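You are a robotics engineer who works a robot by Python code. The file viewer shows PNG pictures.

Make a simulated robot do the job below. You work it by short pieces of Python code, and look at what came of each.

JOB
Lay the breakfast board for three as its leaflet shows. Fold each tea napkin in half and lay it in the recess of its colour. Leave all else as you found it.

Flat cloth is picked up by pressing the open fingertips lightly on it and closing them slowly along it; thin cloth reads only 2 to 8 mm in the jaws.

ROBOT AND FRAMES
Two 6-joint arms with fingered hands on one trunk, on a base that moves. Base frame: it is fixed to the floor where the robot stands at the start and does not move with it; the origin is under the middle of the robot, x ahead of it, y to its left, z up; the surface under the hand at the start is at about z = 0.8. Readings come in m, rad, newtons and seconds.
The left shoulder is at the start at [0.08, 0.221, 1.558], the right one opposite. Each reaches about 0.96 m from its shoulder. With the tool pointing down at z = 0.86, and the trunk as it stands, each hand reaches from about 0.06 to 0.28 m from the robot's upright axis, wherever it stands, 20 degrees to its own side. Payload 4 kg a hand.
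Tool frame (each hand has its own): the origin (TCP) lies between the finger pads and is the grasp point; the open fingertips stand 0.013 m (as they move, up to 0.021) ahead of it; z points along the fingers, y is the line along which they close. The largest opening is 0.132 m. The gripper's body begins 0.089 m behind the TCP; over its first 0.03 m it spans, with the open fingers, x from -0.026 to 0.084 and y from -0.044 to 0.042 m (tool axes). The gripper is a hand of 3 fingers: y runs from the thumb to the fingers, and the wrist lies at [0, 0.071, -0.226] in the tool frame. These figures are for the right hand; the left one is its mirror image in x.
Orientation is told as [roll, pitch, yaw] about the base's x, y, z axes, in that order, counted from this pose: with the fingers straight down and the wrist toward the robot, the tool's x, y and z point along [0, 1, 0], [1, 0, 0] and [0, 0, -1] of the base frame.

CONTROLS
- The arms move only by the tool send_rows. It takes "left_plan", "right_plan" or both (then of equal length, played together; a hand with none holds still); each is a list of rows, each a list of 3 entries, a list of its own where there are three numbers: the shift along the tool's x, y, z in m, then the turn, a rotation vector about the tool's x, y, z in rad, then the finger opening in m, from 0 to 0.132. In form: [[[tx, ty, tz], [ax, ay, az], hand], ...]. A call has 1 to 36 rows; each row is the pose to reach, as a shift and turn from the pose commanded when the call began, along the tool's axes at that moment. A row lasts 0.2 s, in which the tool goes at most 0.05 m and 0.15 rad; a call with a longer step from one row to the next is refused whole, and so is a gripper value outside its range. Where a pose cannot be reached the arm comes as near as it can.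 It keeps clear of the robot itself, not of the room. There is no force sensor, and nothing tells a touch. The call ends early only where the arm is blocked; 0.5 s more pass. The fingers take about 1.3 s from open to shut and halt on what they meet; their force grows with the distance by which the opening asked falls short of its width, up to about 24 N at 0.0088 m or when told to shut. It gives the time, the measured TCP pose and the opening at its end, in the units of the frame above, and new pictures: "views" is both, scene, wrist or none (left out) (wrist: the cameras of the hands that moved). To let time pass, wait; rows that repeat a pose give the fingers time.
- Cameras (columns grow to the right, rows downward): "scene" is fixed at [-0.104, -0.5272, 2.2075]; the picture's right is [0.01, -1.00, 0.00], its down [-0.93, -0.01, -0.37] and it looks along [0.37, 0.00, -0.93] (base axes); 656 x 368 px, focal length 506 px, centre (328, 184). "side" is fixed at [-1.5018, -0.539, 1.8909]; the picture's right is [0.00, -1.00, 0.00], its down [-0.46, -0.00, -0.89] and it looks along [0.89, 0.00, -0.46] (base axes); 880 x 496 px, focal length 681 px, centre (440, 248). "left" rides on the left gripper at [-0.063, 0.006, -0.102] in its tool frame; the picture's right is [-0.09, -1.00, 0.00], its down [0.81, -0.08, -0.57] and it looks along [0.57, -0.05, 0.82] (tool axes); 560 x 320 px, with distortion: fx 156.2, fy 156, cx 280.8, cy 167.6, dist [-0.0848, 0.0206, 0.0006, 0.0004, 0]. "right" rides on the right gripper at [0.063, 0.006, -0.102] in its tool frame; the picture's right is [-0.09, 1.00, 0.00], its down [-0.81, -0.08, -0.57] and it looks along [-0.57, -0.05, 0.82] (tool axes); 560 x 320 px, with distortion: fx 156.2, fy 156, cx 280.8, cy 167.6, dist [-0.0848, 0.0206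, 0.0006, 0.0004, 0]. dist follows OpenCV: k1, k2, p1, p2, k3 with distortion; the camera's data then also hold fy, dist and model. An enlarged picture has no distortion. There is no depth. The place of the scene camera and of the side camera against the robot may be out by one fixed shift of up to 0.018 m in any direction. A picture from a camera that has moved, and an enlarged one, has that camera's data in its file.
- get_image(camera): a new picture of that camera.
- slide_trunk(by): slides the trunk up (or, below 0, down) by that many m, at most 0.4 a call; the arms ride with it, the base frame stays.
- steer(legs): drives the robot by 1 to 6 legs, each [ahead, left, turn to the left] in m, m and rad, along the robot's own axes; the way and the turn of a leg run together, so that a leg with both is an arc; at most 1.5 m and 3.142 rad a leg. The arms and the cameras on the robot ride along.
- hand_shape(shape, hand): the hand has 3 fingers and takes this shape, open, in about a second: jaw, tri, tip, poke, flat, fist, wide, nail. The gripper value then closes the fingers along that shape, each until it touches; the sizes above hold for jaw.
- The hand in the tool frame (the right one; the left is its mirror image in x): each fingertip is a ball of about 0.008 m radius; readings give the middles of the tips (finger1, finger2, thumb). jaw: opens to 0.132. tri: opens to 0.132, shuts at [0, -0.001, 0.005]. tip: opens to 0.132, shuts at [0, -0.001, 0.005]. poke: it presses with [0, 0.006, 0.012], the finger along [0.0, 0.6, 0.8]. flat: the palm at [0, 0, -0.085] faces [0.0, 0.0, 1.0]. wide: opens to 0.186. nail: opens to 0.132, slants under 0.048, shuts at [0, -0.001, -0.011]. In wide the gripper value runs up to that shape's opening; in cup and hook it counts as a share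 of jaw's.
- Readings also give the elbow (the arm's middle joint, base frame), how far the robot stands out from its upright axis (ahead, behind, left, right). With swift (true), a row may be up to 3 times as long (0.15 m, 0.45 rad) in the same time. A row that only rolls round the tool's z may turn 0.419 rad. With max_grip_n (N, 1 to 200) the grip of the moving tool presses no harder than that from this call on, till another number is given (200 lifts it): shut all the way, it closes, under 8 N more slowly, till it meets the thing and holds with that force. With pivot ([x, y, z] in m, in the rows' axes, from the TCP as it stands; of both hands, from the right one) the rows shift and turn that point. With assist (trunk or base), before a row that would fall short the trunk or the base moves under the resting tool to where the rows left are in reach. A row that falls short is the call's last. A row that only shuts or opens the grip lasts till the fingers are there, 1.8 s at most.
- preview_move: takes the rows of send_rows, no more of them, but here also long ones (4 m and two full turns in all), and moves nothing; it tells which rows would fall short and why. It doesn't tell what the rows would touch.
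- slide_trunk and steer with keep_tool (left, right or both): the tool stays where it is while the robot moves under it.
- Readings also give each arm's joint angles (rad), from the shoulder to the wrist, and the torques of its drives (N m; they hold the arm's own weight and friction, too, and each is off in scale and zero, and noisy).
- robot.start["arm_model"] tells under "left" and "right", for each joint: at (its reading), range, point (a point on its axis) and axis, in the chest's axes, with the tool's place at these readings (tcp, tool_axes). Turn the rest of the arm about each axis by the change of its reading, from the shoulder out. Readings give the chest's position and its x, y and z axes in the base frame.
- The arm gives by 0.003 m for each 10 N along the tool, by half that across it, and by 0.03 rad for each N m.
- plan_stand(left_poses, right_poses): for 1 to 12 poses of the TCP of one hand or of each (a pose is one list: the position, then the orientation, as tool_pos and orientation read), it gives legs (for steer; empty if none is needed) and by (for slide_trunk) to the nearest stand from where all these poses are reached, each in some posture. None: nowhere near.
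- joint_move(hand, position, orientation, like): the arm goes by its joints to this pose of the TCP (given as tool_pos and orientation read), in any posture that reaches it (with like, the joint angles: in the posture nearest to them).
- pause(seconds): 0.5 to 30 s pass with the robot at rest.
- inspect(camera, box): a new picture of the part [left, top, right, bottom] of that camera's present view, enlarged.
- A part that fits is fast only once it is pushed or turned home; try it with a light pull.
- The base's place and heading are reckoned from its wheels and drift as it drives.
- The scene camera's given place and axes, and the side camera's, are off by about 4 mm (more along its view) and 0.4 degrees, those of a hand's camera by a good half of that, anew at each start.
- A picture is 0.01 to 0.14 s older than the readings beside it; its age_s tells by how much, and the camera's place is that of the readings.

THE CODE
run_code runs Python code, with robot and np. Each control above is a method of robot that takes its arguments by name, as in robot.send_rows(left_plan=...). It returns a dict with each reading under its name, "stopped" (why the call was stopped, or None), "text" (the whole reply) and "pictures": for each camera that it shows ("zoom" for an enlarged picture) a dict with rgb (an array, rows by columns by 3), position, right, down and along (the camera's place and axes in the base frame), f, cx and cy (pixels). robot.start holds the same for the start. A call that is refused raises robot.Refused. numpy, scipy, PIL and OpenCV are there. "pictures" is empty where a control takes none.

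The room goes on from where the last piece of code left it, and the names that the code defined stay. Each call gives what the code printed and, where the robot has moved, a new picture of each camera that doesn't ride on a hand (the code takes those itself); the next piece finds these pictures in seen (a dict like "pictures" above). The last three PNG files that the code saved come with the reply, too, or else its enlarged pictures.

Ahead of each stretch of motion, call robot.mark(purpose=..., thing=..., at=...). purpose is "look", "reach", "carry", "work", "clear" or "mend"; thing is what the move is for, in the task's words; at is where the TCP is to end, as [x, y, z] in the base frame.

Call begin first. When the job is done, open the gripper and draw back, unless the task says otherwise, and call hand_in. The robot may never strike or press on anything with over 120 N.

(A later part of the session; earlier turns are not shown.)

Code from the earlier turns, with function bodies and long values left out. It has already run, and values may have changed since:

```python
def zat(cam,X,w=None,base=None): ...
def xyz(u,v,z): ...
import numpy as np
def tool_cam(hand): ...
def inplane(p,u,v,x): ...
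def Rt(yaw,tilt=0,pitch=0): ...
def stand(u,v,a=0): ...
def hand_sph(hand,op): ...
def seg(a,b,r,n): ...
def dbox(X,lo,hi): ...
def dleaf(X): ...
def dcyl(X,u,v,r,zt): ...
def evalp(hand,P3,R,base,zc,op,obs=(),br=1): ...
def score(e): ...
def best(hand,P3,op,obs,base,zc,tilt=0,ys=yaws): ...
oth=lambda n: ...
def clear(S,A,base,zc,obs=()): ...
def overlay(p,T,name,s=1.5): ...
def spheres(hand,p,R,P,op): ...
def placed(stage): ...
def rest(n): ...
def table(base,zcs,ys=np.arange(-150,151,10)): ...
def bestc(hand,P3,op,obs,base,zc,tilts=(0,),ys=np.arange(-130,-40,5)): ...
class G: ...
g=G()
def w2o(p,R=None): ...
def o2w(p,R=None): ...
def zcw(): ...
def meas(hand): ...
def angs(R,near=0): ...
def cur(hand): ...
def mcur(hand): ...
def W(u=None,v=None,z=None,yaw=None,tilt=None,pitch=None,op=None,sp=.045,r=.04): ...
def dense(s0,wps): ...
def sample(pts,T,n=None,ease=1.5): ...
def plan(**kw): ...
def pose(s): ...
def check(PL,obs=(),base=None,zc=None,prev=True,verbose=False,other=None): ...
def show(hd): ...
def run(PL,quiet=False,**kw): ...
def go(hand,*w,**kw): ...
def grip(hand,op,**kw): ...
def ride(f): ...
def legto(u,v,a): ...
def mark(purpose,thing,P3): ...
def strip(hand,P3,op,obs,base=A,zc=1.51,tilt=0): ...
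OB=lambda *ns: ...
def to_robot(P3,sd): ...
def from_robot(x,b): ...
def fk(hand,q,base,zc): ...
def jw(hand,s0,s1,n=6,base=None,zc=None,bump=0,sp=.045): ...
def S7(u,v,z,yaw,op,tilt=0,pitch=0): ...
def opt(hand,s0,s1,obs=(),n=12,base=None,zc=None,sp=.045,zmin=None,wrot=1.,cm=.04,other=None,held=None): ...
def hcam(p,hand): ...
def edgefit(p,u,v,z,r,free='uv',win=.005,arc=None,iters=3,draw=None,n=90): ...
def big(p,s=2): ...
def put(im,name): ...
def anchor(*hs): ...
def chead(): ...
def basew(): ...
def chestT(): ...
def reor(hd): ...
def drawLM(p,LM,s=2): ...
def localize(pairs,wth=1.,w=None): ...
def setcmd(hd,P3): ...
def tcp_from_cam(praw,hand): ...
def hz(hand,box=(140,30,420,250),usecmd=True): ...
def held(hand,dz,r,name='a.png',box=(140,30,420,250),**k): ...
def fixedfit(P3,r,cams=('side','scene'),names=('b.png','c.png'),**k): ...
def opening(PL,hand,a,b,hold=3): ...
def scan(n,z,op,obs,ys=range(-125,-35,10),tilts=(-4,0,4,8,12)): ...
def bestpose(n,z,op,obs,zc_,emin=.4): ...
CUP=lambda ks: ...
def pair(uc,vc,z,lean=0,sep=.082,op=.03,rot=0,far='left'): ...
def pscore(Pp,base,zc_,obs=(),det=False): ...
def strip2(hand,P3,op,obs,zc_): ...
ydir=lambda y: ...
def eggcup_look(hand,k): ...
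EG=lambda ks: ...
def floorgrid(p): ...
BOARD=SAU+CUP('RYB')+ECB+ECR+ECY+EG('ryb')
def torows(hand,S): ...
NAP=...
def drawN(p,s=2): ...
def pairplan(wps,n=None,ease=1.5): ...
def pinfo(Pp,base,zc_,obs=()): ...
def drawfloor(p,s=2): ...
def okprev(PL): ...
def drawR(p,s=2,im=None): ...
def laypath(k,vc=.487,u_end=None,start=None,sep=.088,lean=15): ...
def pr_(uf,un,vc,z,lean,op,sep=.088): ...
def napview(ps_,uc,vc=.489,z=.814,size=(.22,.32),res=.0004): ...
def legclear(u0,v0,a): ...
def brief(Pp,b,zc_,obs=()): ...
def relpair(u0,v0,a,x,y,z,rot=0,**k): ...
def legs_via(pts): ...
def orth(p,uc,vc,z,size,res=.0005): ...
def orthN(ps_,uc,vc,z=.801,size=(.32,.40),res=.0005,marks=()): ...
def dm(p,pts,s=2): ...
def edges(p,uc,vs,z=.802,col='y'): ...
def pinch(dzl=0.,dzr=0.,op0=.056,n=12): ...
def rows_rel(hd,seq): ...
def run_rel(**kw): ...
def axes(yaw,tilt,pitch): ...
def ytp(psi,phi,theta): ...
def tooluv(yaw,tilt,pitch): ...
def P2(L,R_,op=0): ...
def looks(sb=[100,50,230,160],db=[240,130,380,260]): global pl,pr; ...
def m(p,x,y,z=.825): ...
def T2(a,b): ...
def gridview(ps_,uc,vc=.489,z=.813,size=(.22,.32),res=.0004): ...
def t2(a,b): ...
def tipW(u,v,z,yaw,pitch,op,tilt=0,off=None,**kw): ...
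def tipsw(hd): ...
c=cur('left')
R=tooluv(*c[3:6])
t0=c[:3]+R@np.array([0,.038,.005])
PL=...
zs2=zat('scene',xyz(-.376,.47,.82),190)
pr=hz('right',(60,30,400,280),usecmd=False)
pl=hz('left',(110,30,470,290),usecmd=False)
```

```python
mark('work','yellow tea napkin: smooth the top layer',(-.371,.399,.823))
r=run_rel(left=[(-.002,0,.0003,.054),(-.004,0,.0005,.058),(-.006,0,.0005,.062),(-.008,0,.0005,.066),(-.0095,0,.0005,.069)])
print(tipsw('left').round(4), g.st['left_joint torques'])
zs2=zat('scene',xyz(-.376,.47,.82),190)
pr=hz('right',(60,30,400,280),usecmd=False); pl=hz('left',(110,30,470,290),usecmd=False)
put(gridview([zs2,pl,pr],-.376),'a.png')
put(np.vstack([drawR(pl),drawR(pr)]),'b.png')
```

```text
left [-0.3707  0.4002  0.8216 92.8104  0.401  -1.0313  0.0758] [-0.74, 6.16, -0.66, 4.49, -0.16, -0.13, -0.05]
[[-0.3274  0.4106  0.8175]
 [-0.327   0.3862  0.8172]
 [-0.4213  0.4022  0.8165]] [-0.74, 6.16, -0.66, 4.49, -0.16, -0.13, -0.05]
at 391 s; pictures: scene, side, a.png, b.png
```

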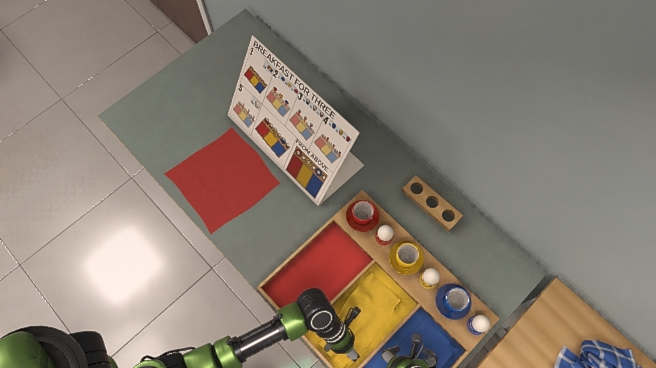

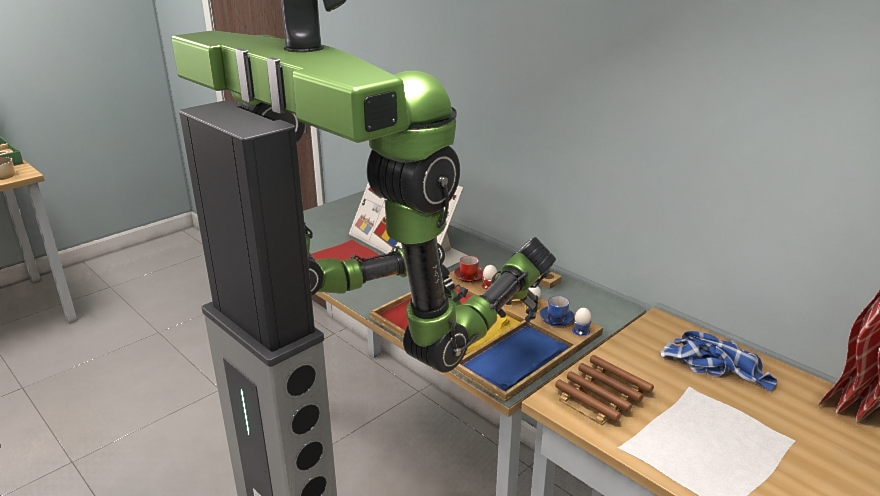

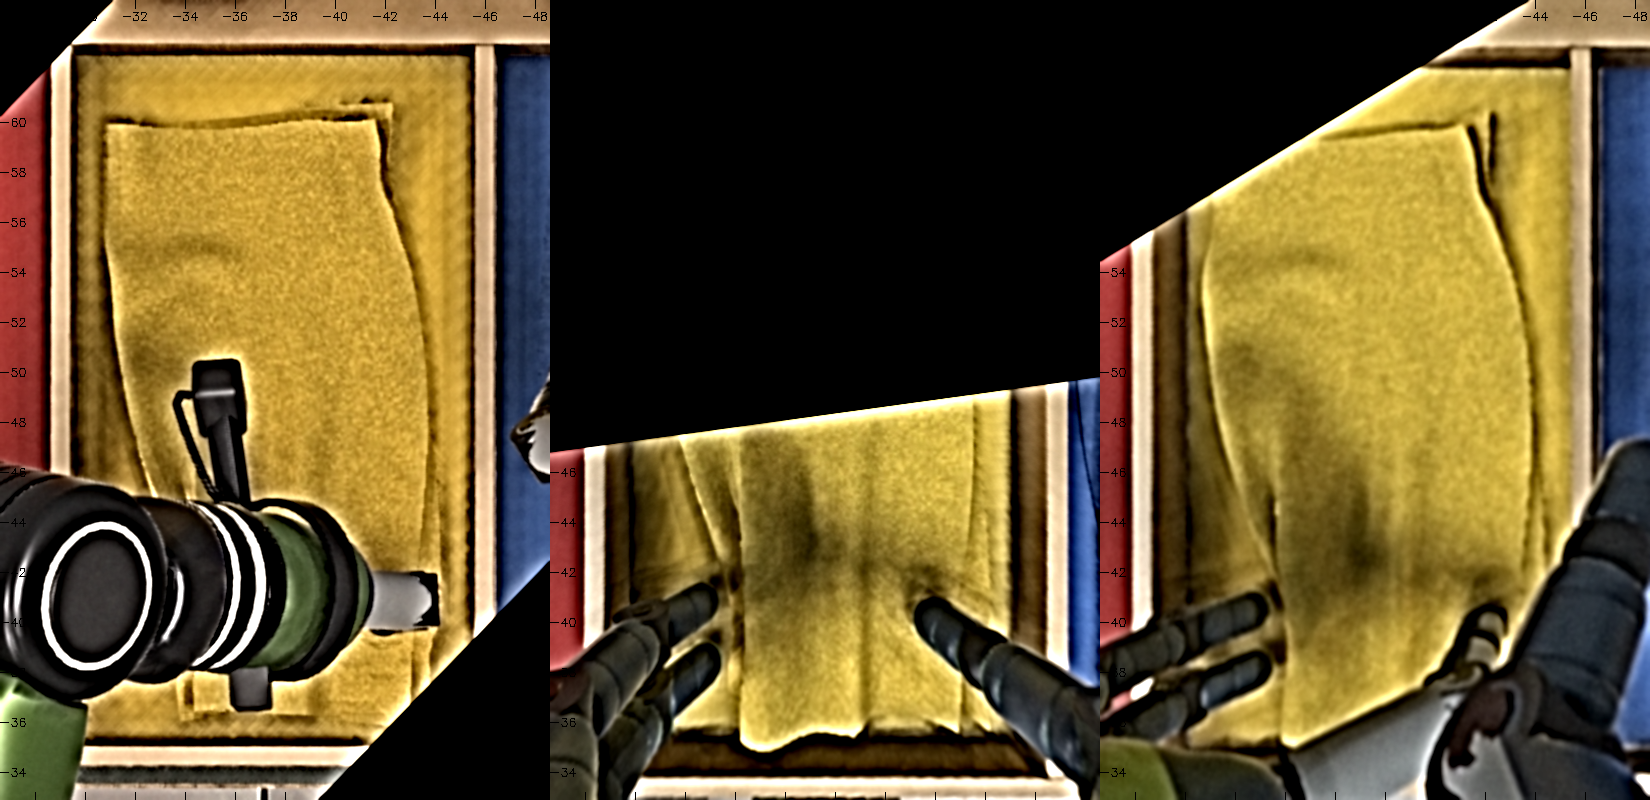

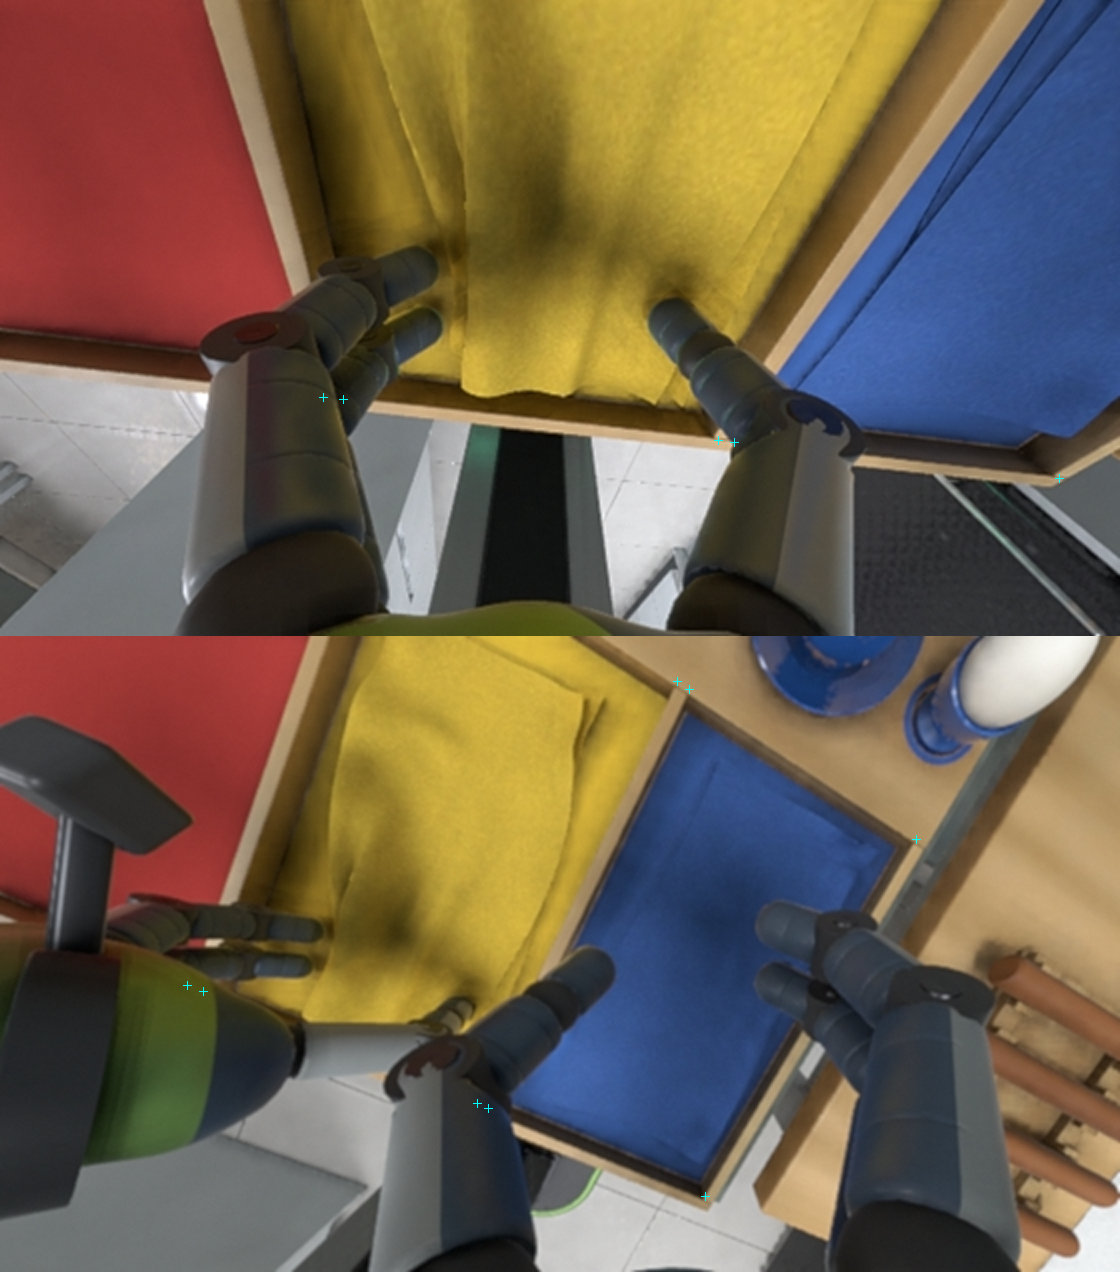

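```python
mark('clear','yellow tea napkin',(-.371,.40,.868))
r=run_rel(left=[(0,0,.008,.076),(0,0,.024,.076),(0,0,.047,.076)])
print(tipsw('left').round(4))
zs2=zat('scene',xyz(-.376,.47,.82),190)
pr=hz('right',(60,30,400,280),usecmd=False); pl=hz('left',(130,0,450,230),usecmd=False)
put(gridview([zs2,pl,pr],-.376),'a.png')
put(np.vstack([drawR(pl),drawR(pr)]),'b.png')
zd=zat('side',xyz(-.38,.47,.82),150); put(big(zd,1),'c.png')
```

```text
left [-0.3686  0.4002  0.8646 92.8093  0.2291 -1.547   0.0768] [-0.08, 9.62, -0.6, 6.88, 0.4, 0.02, -0.01]
[[-0.3223  0.4094  0.8608]
 [-0.3229  0.3865  0.8606]
 [-0.4149  0.4023  0.8582]]
at 392 s; pictures: scene, side, a.png, b.png, c.png
```

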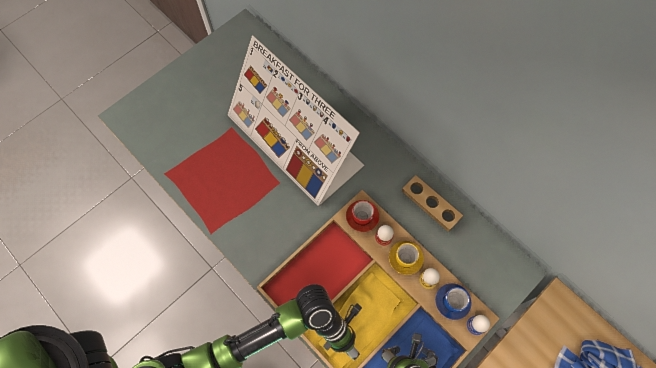

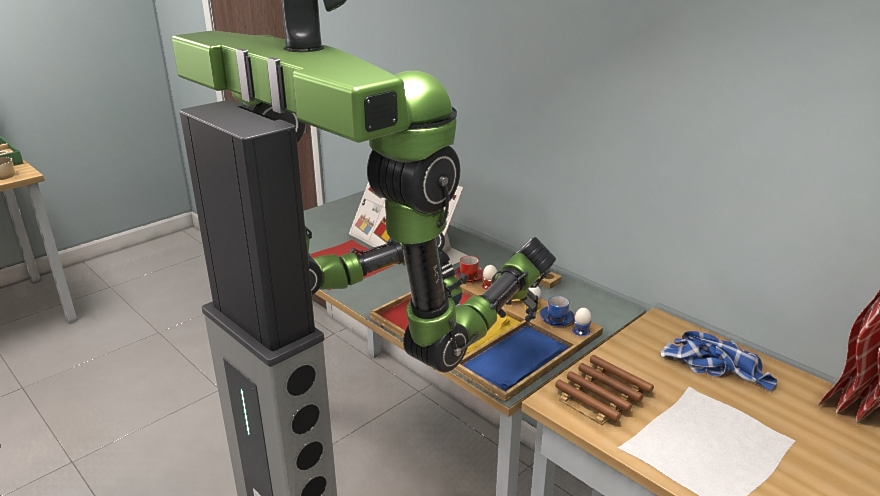

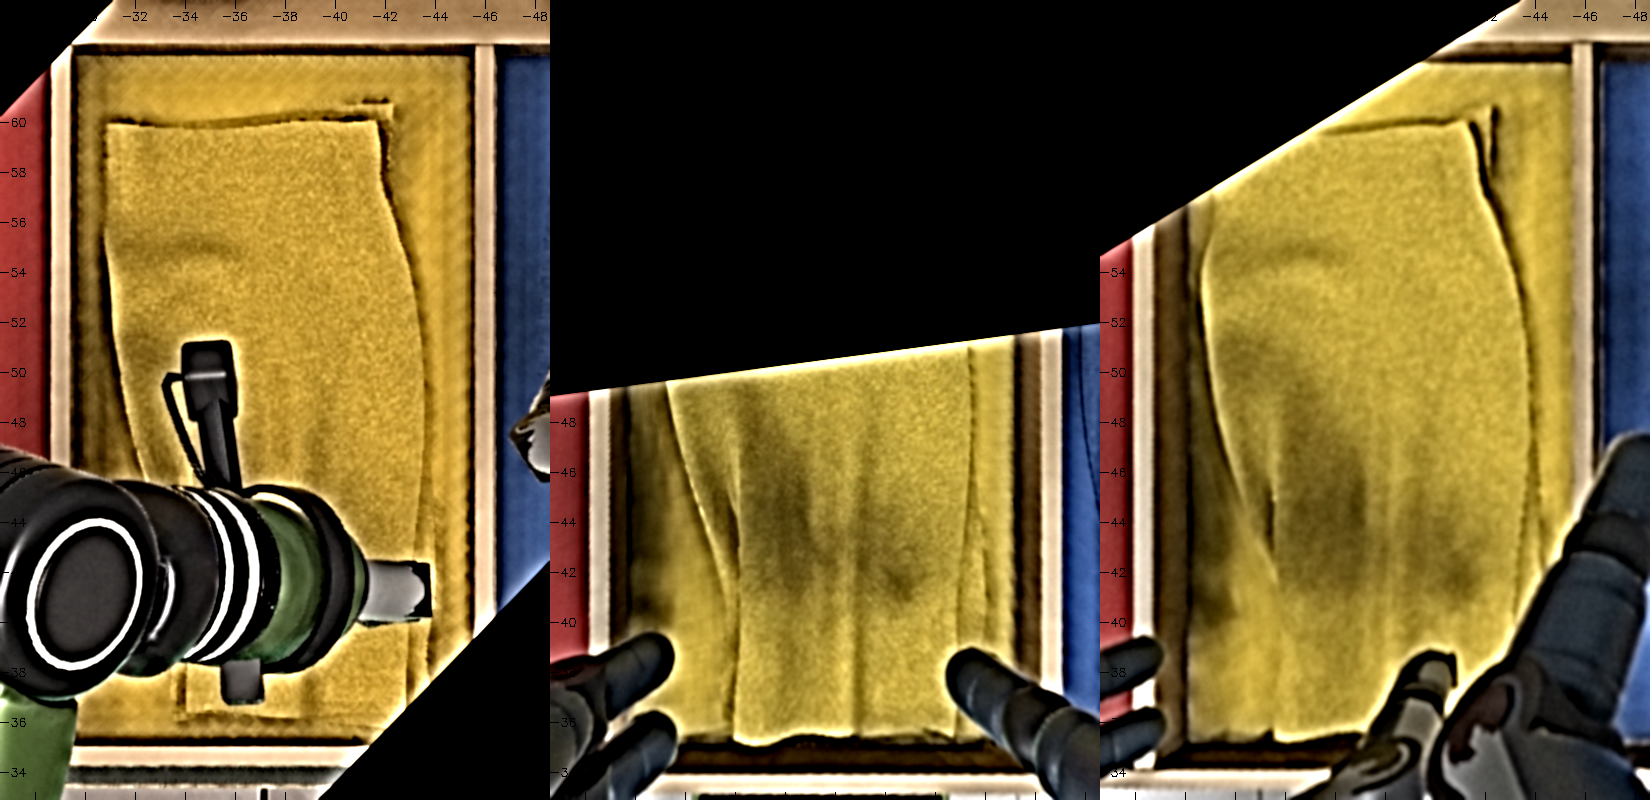

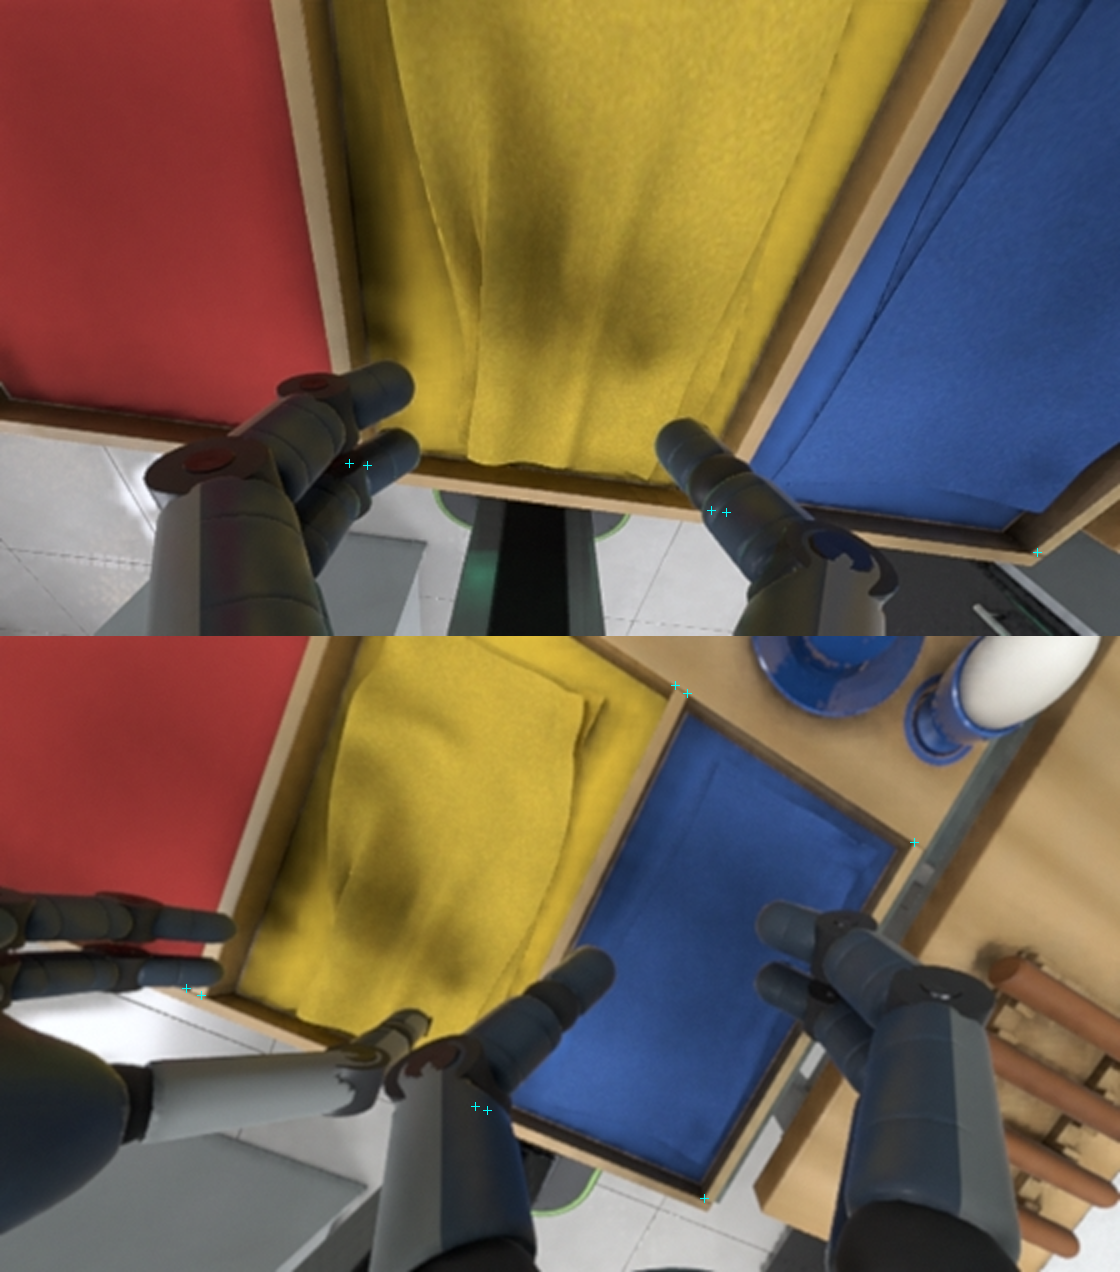

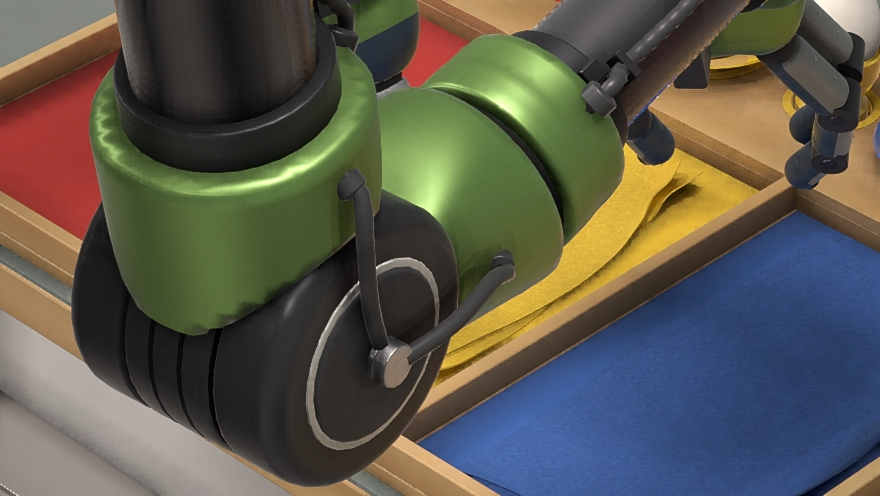

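```python
print(pair(.205,.484,.815,sep=.088,op=.056,rot=-4.5))
print(mcur('left'),mcur('right'))
for zc_ in [1.468,1.44,1.41]:
  for u0 in [.15,.205,.25]:
    for v0 in [0,.03,.06]:
      b=stand(u0,v0,0)
      print(zc_,u0,v0,[brief(pair(.205,.484,z,sep=.088,op=o,rot=-4.5),b,zc_,BOARD) for z,o in [(.815,.056),(.90,.056),(.97,0)]])
```

```text
{'left': array([ 0.1981,  0.5717,  0.815 , 85.5   ,  0.    ,  0.    ,  0.056 ]), 'right': array([  0.2119,   0.3963,   0.815 , -94.5   ,   0.    ,   0.    ,
         0.056 ])}
[-0.3686  0.4002  0.8646 92.8093  0.2291 -1.547   0.0768] [ -0.5208   0.5002   0.9305 -53.9717  23.7007  -7.7003   0.0478]
1.468 0.15 0 ['s29 aa29 el1.00/1.53', 's40 aa29 el1.31/1.78', 's46 aa24 el1.49/1.95']
1.468 0.15 0.03 ['s29 aa29 el1.15/1.60', 's39 aa29 el1.43/1.85', 's39 aa23 el1.60/2.02']
1.468 0.15 0.06 ['s29 aa29 el1.27/1.66', 's40 aa29 el1.54/1.91', 's40 aa22 el1.71/2.08']
1.468 0.205 0 ['s29 aa29 el0.92/1.61', 's40 aa29 el1.25/1.86', 's43 aa29 el1.43/2.03']
1.468 0.205 0.03 ['s29 aa29 el1.08/1.68', 's40 aa29 el1.37/1.93', 's40 aa29 el1.55/2.10']
1.468 0.205 0.06 ['s29 aa29 el1.21/1.74', 's40 aa29 el1.49/1.99', 's47 aa29 el1.66/2.16']
1.468 0.25 0 ['s29 aa29 el0.82/1.65', 's39 aa29 el1.18/1.91', 's41 aa29 el1.37/2.07']
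1.468 0.25 0.03 ['s29 aa29 el0.99/1.72', 's40 aa29 el1.31/1.98', 's39 aa29 el1.48/2.15']
1.468 0.25 0.06 ['s29 aa29 el1.13/1.79', 's40 aa29 el1.42/2.04', 's48 aa29 el1.59/2.21']
1.44 0.15 0 ['s29 aa29 el1.12/1.62', 's40 aa29 el1.39/1.85', 's50 aa17 el1.55/2.00']
1.44 0.15 0.03 ['s29 aa29 el1.25/1.69', 's39 aa29 el1.51/1.92', 's40 aa16 el1.66/2.07']
1.44 0.15 0.06 ['s29 aa29 el1.37/1.75', 's40 aa29 el1.62/1.98', 's38 aa16 el1.77/2.14']
1.44 0.205 0 ['s29 aa29 el1.05/1.70', 's40 aa29 el1.33/1.93', 's46 aa29 el1.49/2.08']
1.44 0.205 0.03 ['s29 aa29 el1.19/1.77', 's40 aa29 el1.45/2.00', 's40 aa29 el1.61/2.16']
1.44 0.205 0.06 ['s29 aa29 el1.31/1.83', 's40 aa29 el1.56/2.06', 's43 aa29 el1.71/2.22']
1.44 0.25 0 ['s29 aa29 el0.96/1.74', 's39 aa29 el1.26/1.98', 's44 aa29 el1.42/2.13']
1.44 0.25 0.03 ['s29 aa29 el1.11/1.81', 's40 aa29 el1.38/2.05', 's39 aa29 el1.54/2.21']
1.44 0.25 0.06 ['s29 aa29 el1.24/1.87', 's40 aa29 el1.50/2.11', 's44 aa29 el1.65/2.28']
1.41 0.15 0 ['s29 aa29 el1.23/1.71', 's40 aa27 el1.46/1.92', 's50 aa11 el1.60/2.06']
1.41 0.15 0.03 ['s29 aa29 el1.35/1.78', 's39 aa26 el1.58/1.99', 's43 aa11 el1.71/2.13']
1.41 0.15 0.06 ['s29 aa29 el1.47/1.84', 's40 aa26 el1.68/2.06', 's38 aa12 el1.82/2.20']
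1.41 0.205 0 ['s29 aa29 el1.16/1.78', 's40 aa29 el1.40/2.00', 's50 aa29 el1.54/2.14']
1.41 0.205 0.03 ['s29 aa29 el1.29/1.85', 's40 aa29 el1.52/2.07', 's42 aa29 el1.66/2.21']
1.41 0.205 0.06 ['s29 aa29 el1.41/1.92', 's40 aa29 el1.63/2.14', 's41 aa29 el1.76/2.28']
1.41 0.25 0 ['s29 aa29 el1.08/1.83', 's40 aa29 el1.34/2.05', 's49 aa29 el1.48/2.19']
1.41 0.25 0.03 ['s29 aa29 el1.22/1.90', 's40 aa29 el1.46/2.12', 's40 aa29 el1.60/2.27']
1.41 0.25 0.06 ['s29 aa29 el1.34/1.96', 's40 aa29 el1.57/2.19', 's41 aa29 el1.70/2.34']
at 392 s; pictures: none, as the robot has not moved
```

```python
anchor()
Pp=pair(-.374,.426,.90,sep=.088,op=.056,rot=-4.5)
PL=plan(left=[W(-.365,.46,.895,89,0,0,.062,sp=.03,r=.03),W(*Pp['left'],sp=.02)],
        right=[W(-.48,.37,.915,-78,8,-3,.056,sp=.04,r=.05),W(*Pp['right'],sp=.035)])
ok=okprev(PL)
```

```text
left 9 rows {'wall': (371, 9), 'leaf': (299, 9), 'table': (125, 1), 'col': (50, 1), 'obj': (120, 9)} jm [1.58 1.11 0.83 2.17 0.42 1.09] |q6|min 1.47 dq 0.05
right 9 rows {'wall': (448, 1), 'leaf': (396, 9), 'table': (161, 9), 'col': (39, 5), 'obj': (147, 1)} jm [1.25 1.   0.59 2.17 0.26 0.74] |q6|min 1.33 dq 0.18
arm-arm 16 mm row 7
preview: every row is in reach
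at 392 s; pictures: scene, side
```

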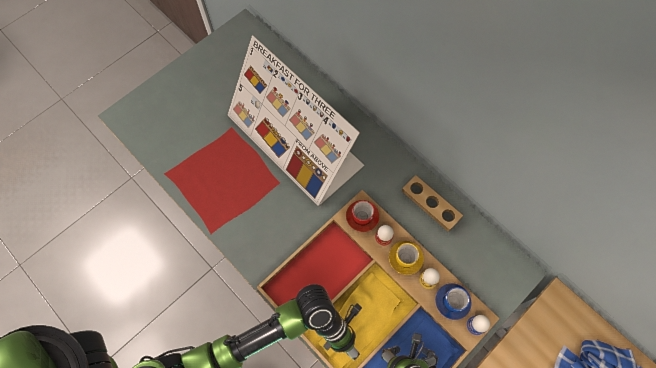

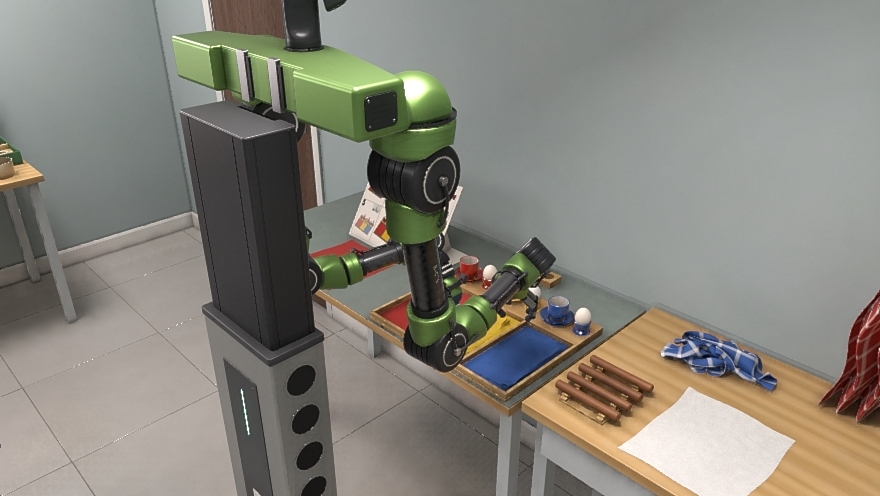

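```python
mark('reach','red tea napkin',(.198,.572,.90))
r=run(PL)
r=ride(lambda: robot.steer(legs=legs_via([(.155,.025,0)])))
print(mcur('left'),mcur('right'))
pl=hz('left',(100,0,460,250),usecmd=False); pr=hz('right',(100,0,460,250),usecmd=False)
zd=zat('side',xyz(-.38,.47,.82),130); put(big(zd,1),'c.png')
zs2=zat('scene',xyz(-.376,.47,.82),190)
put(gridview([zs2,zd],-.376),'b.png')
put(np.vstack([big(pl),big(pr)]),'a.png')
```

```text
left meas [-0.3826  0.5133  0.9002 85.2401  0.3438 -0.      0.0566] err [-0.0017 -0.0004  0.0002 -0.2599  0.3438 -0.    ] 
   tips [[-0.0124, 0.0361, 0.0048], [0.0122, 0.0356, 0.0053], [0.0001, -0.0364, 0.0038]] q [-0.239, 0.278, 0.0, 1.431, 0.688, -1.583, 1.78] zc 1.4689
right meas [ -0.3669   0.3363   0.8995 -94.2123  -0.5157  -0.2292   0.0544] err [ 0.0002 -0.002  -0.0005  0.2877 -0.5157 -0.2292] 
   tips [[0.0121, 0.0356, 0.0048], [-0.0121, 0.0349, 0.0046], [-0.0004, -0.0364, 0.0043]] q [-0.625, -0.089, 0.0, 1.873, 0.532, -1.332, 2.265] zc 1.4689
stopped None base uv [0.1673 0.0275] a -0.17 zc 1.4678
[ 0.1991  0.5673  0.9    84.9531  0.5157  0.0573  0.0566] [  0.2159   0.3901   0.9    -94.3834  -0.4011  -0.1719   0.0544]
at 398 s; pictures: scene, side, c.png, b.png, a.png
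```

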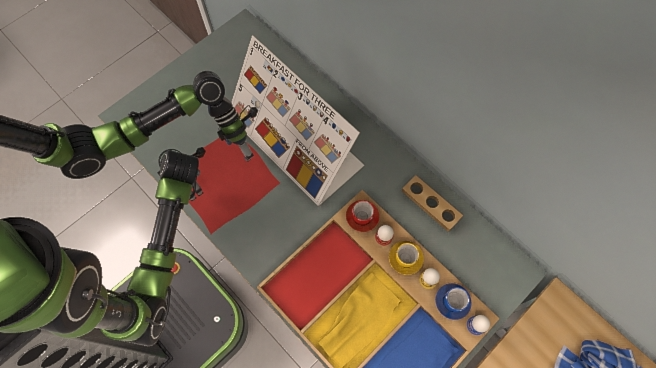

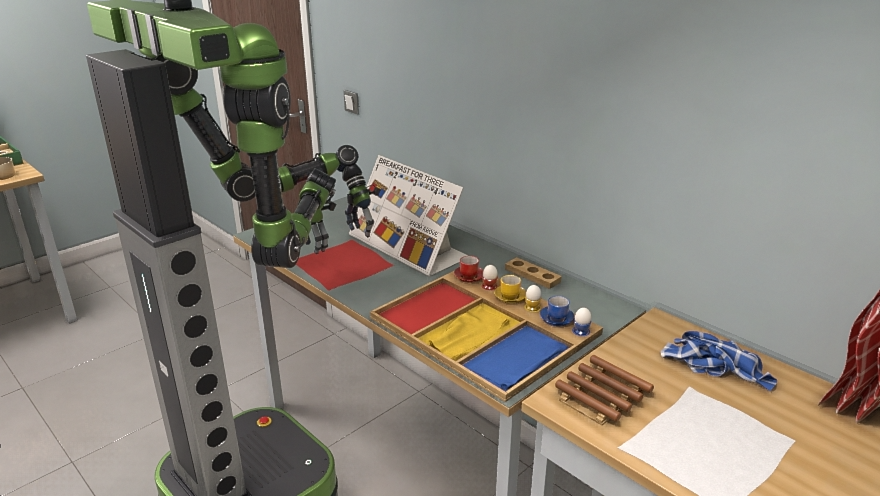

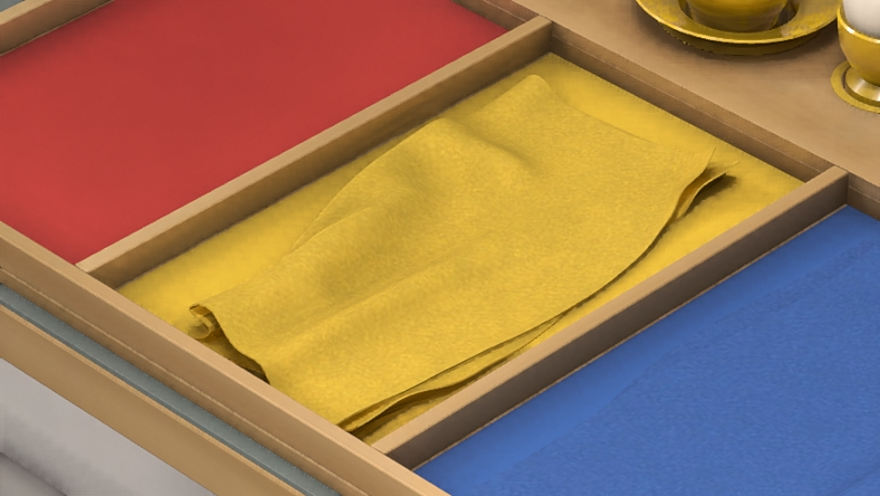

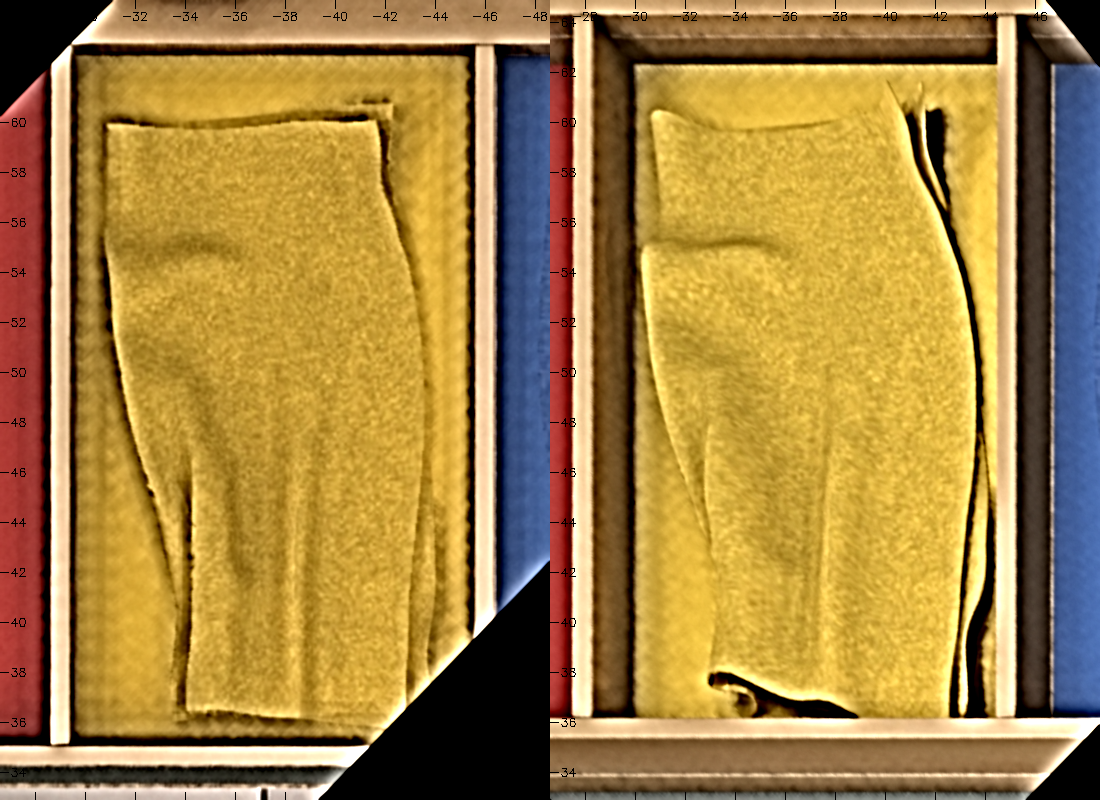

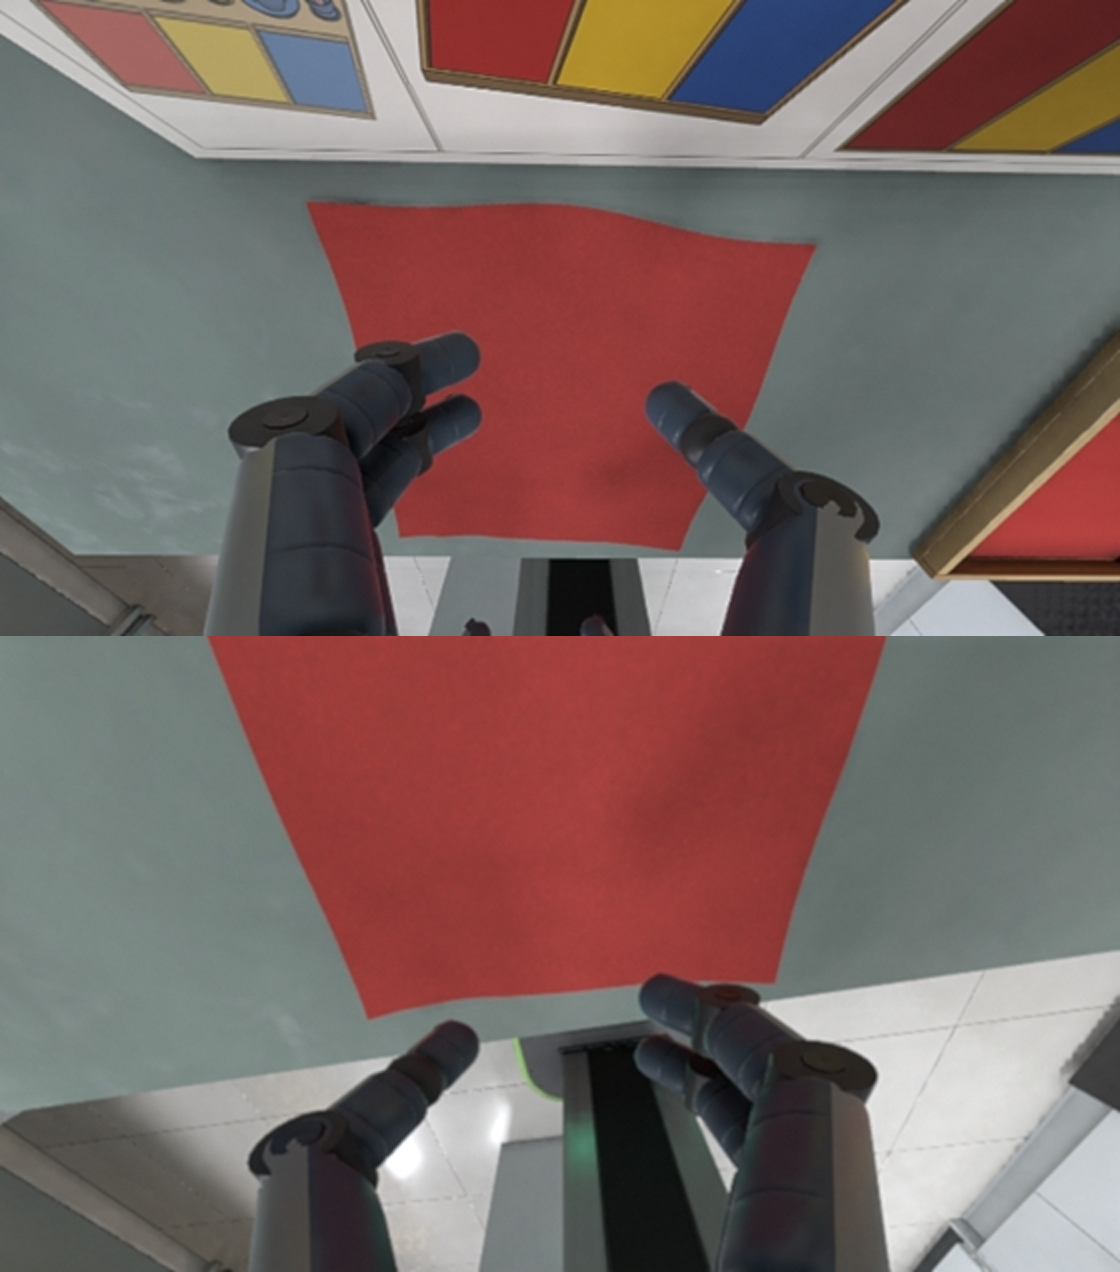

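```python
N=NAP['r']; print(N)
prs=[((.3187,.6178),m(pl,307,202,.801)),((.0721,.600),m(pl,816,245,.801)),((.339,.3666),m(pl,400,536,.801)),((.0913,.3493),m(pl,681,549,.801)),((.339,.3666),m(pr,368,383,.801)),((.0913,.3493),m(pr,775,346,.801))]
for a,b in prs: print(a,(np.array(b[:2])-a).round(4))
localize(prs)
pl=hz('left',(100,0,460,250),usecmd=False); pr=hz('right',(100,0,460,250),usecmd=False)
print('left cam'); edges(pl,.205,[.37,.396,.42,.53,.55,.572,.59],col='r')
print('right cam'); edges(pr,.205,[.37,.396,.42,.45,.48],col='r')
print(mcur('left'),mcur('right'))
put(np.hstack([napview([pl],.205,.484,.801,(.32,.32),.0005),napview([pr],.205,.484,.801,(.32,.32),.0005)]),'a.png')
```

```text
[(0.339, 0.3666), (0.0913, 0.3493), (0.0721, 0.6), (0.3187, 0.6178)]
(0.3187, 0.6178) [0.0036 0.0002]
(0.0721, 0.6) [0.0025 0.0005]
(0.339, 0.3666) [0.0031 0.0028]
(0.0913, 0.3493) [0.0032 0.0039]
(0.339, 0.3666) [ 0.0034 -0.0009]
(0.0913, 0.3493) [ 0.0029 -0.0002]
shift [0.0031 0.0011] deg 0.07 res mm [ 0.3 -0.7  1.1  0.1 -1.4  1.3 -2.1  1.8  1.  -1.5  1.1 -0.9] base [0.1647 0.0264] -0.24
left cam
  v 0.370 left 0.3375 right 0.0925 mid 0.2150 w 0.2450
  v 0.396 left 0.3345 right 0.0900 mid 0.2122 w 0.2445
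  v 0.420 left 0.3235 right 0.0865 mid 0.2050 w 0.2370
  v 0.530 left 0.2495 right 0.0735 mid 0.1615 w 0.1760
  v 0.550 left 0.3185 right 0.0740 mid 0.1962 w 0.2445
  v 0.572 left 0.3170 right 0.0735 mid 0.1952 w 0.2435
  v 0.590 left 0.3170 right 0.0720 mid 0.1945 w 0.2450
right cam
  v 0.370 left 0.3375 right 0.0910 mid 0.2142 w 0.2465
  v 0.396 left 0.3340 right 0.0885 mid 0.2112 w 0.2455
  v 0.420 left 0.3320 right 0.0845 mid 0.2082 w 0.2475
  v 0.450 left 0.3300 right 0.0785 mid 0.2042 w 0.2515
  v 0.480 left 0.3275 right 0.0740 mid 0.2007 w 0.2535
[ 0.1958  0.5663  0.9    84.8865  0.5157  0.0573  0.0566] [  0.2128   0.389    0.9    -94.45    -0.4011  -0.1719   0.0544]
at 398 s; pictures: a.png
```

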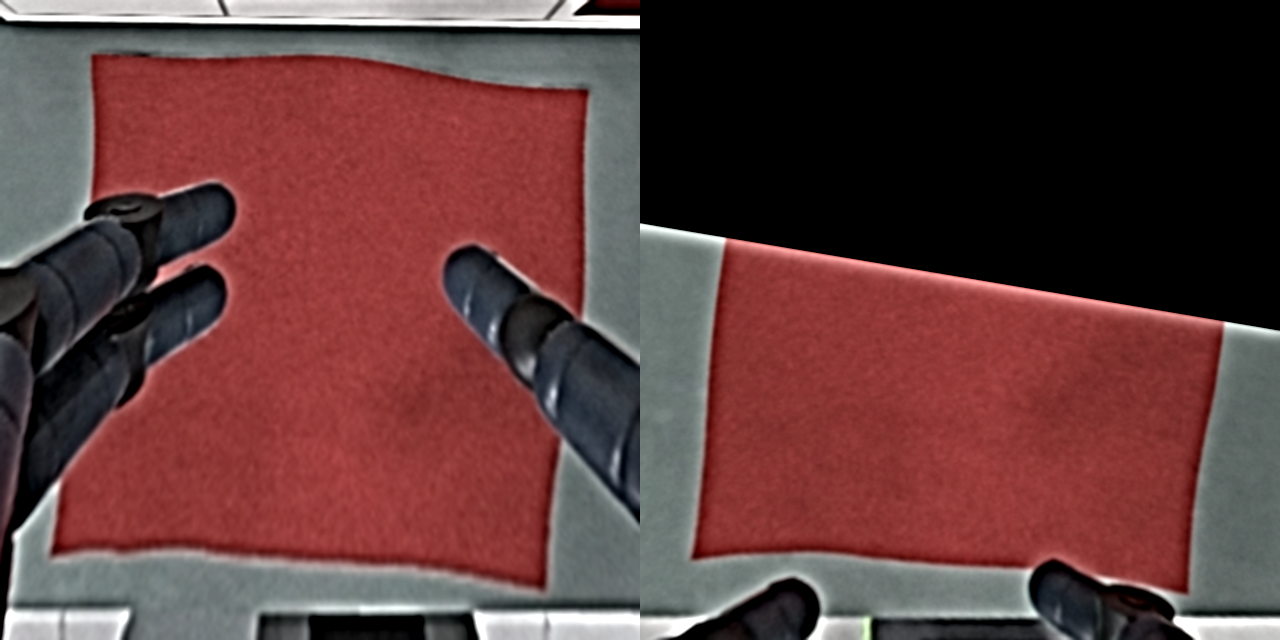

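```python
anchor()
print(g.st['left_joint torques'],g.st['right_joint torques'])
def RP(z): return {'left':S7(.192,.5755,z,85,.056,0,0),'right':S7(.2110,.4005,z,-95,.056,0,0)}
PL=pairplan([(RP(.845),dict(sp=.025,r=.01)),(RP(.822),dict(sp=.012,r=.004)),(RP(.8115),dict(sp=.004))])
assert okprev(PL)
mark('reach','red tea napkin',(.192,.5755,.815))
r=run(PL)
print(g.st['left_joint torques'],g.st['right_joint torques'])
print(tipsw('left').round(4),tipsw('right').round(4))
pl=hz('left',(150,60,420,240),usecmd=False); pr=hz('right',(150,60,420,240),usecmd=False)
put(np.vstack([big(pl),big(pr)]),'a.png')
```

```text
[-0.69, 16.18, -0.55, 6.58, 0.47, 0.07, -0.07] [0.5, 9.97, 0.77, 7.22, 0.4, 0.32, 0.15]
left 9 rows {'wall': (309, 5), 'leaf': (24, 9), 'table': (66, 9), 'col': (111, 1), 'obj': (294, 9)} jm [1.62 1.43 1.06 2.16 0.45 1.23] |q6|min 1.36 dq 0.09
right 9 rows {'wall': (485, 5), 'leaf': (177, 9), 'table': (70, 9), 'col': (39, 9), 'obj': (377, 9)} jm [1.25 1.05 0.7  2.27 0.69 0.75] |q6|min 1.13 dq 0.07
arm-arm 29 mm row 5
preview: every row is in reach
left meas [ 0.1897  0.5752  0.8141 84.8872  0.1719 -0.0573  0.0566] err [-0.0023 -0.0003  0.0026 -0.1128  0.1719 -0.0573] 
   tips [[-0.0124, 0.0361, 0.0048], [0.0118, 0.0374, 0.0053], [0.0001, -0.0364, 0.0038]] q [-0.244, 0.337, 0.0, 1.091, 0.705, -1.361, 1.602] zc 1.4676
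right meas [  0.2088   0.4002   0.8154 -94.3918  -0.3438  -0.0573   0.0552] err [-0.0022 -0.0003  0.0039  0.6082 -0.3438 -0.0573] 
   tips [[0.0121, 0.0356, 0.0048], [-0.0123, 0.0368, 0.005], [-0.0004, -0.0364, 0.0043]] q [-0.6, -0.061, 0.0, 1.593, 0.59, -1.131, 2.098] zc 1.4676
[-0.54, 13.38, -0.77, 4.82, 0.24, -0.12, 0.0] [-0.62, 8.16, 0.57, 3.85, 0.18, 0.25, 0.12]
[[0.2245 0.5907 0.8093]
 [0.228  0.5668 0.8089]
 [0.1534 0.5718 0.8103]] [[0.1724 0.4095 0.8106]
 [0.1731 0.385  0.8105]
 [0.2452 0.4025 0.8111]]
at 400 s; pictures: scene, side, a.png
```

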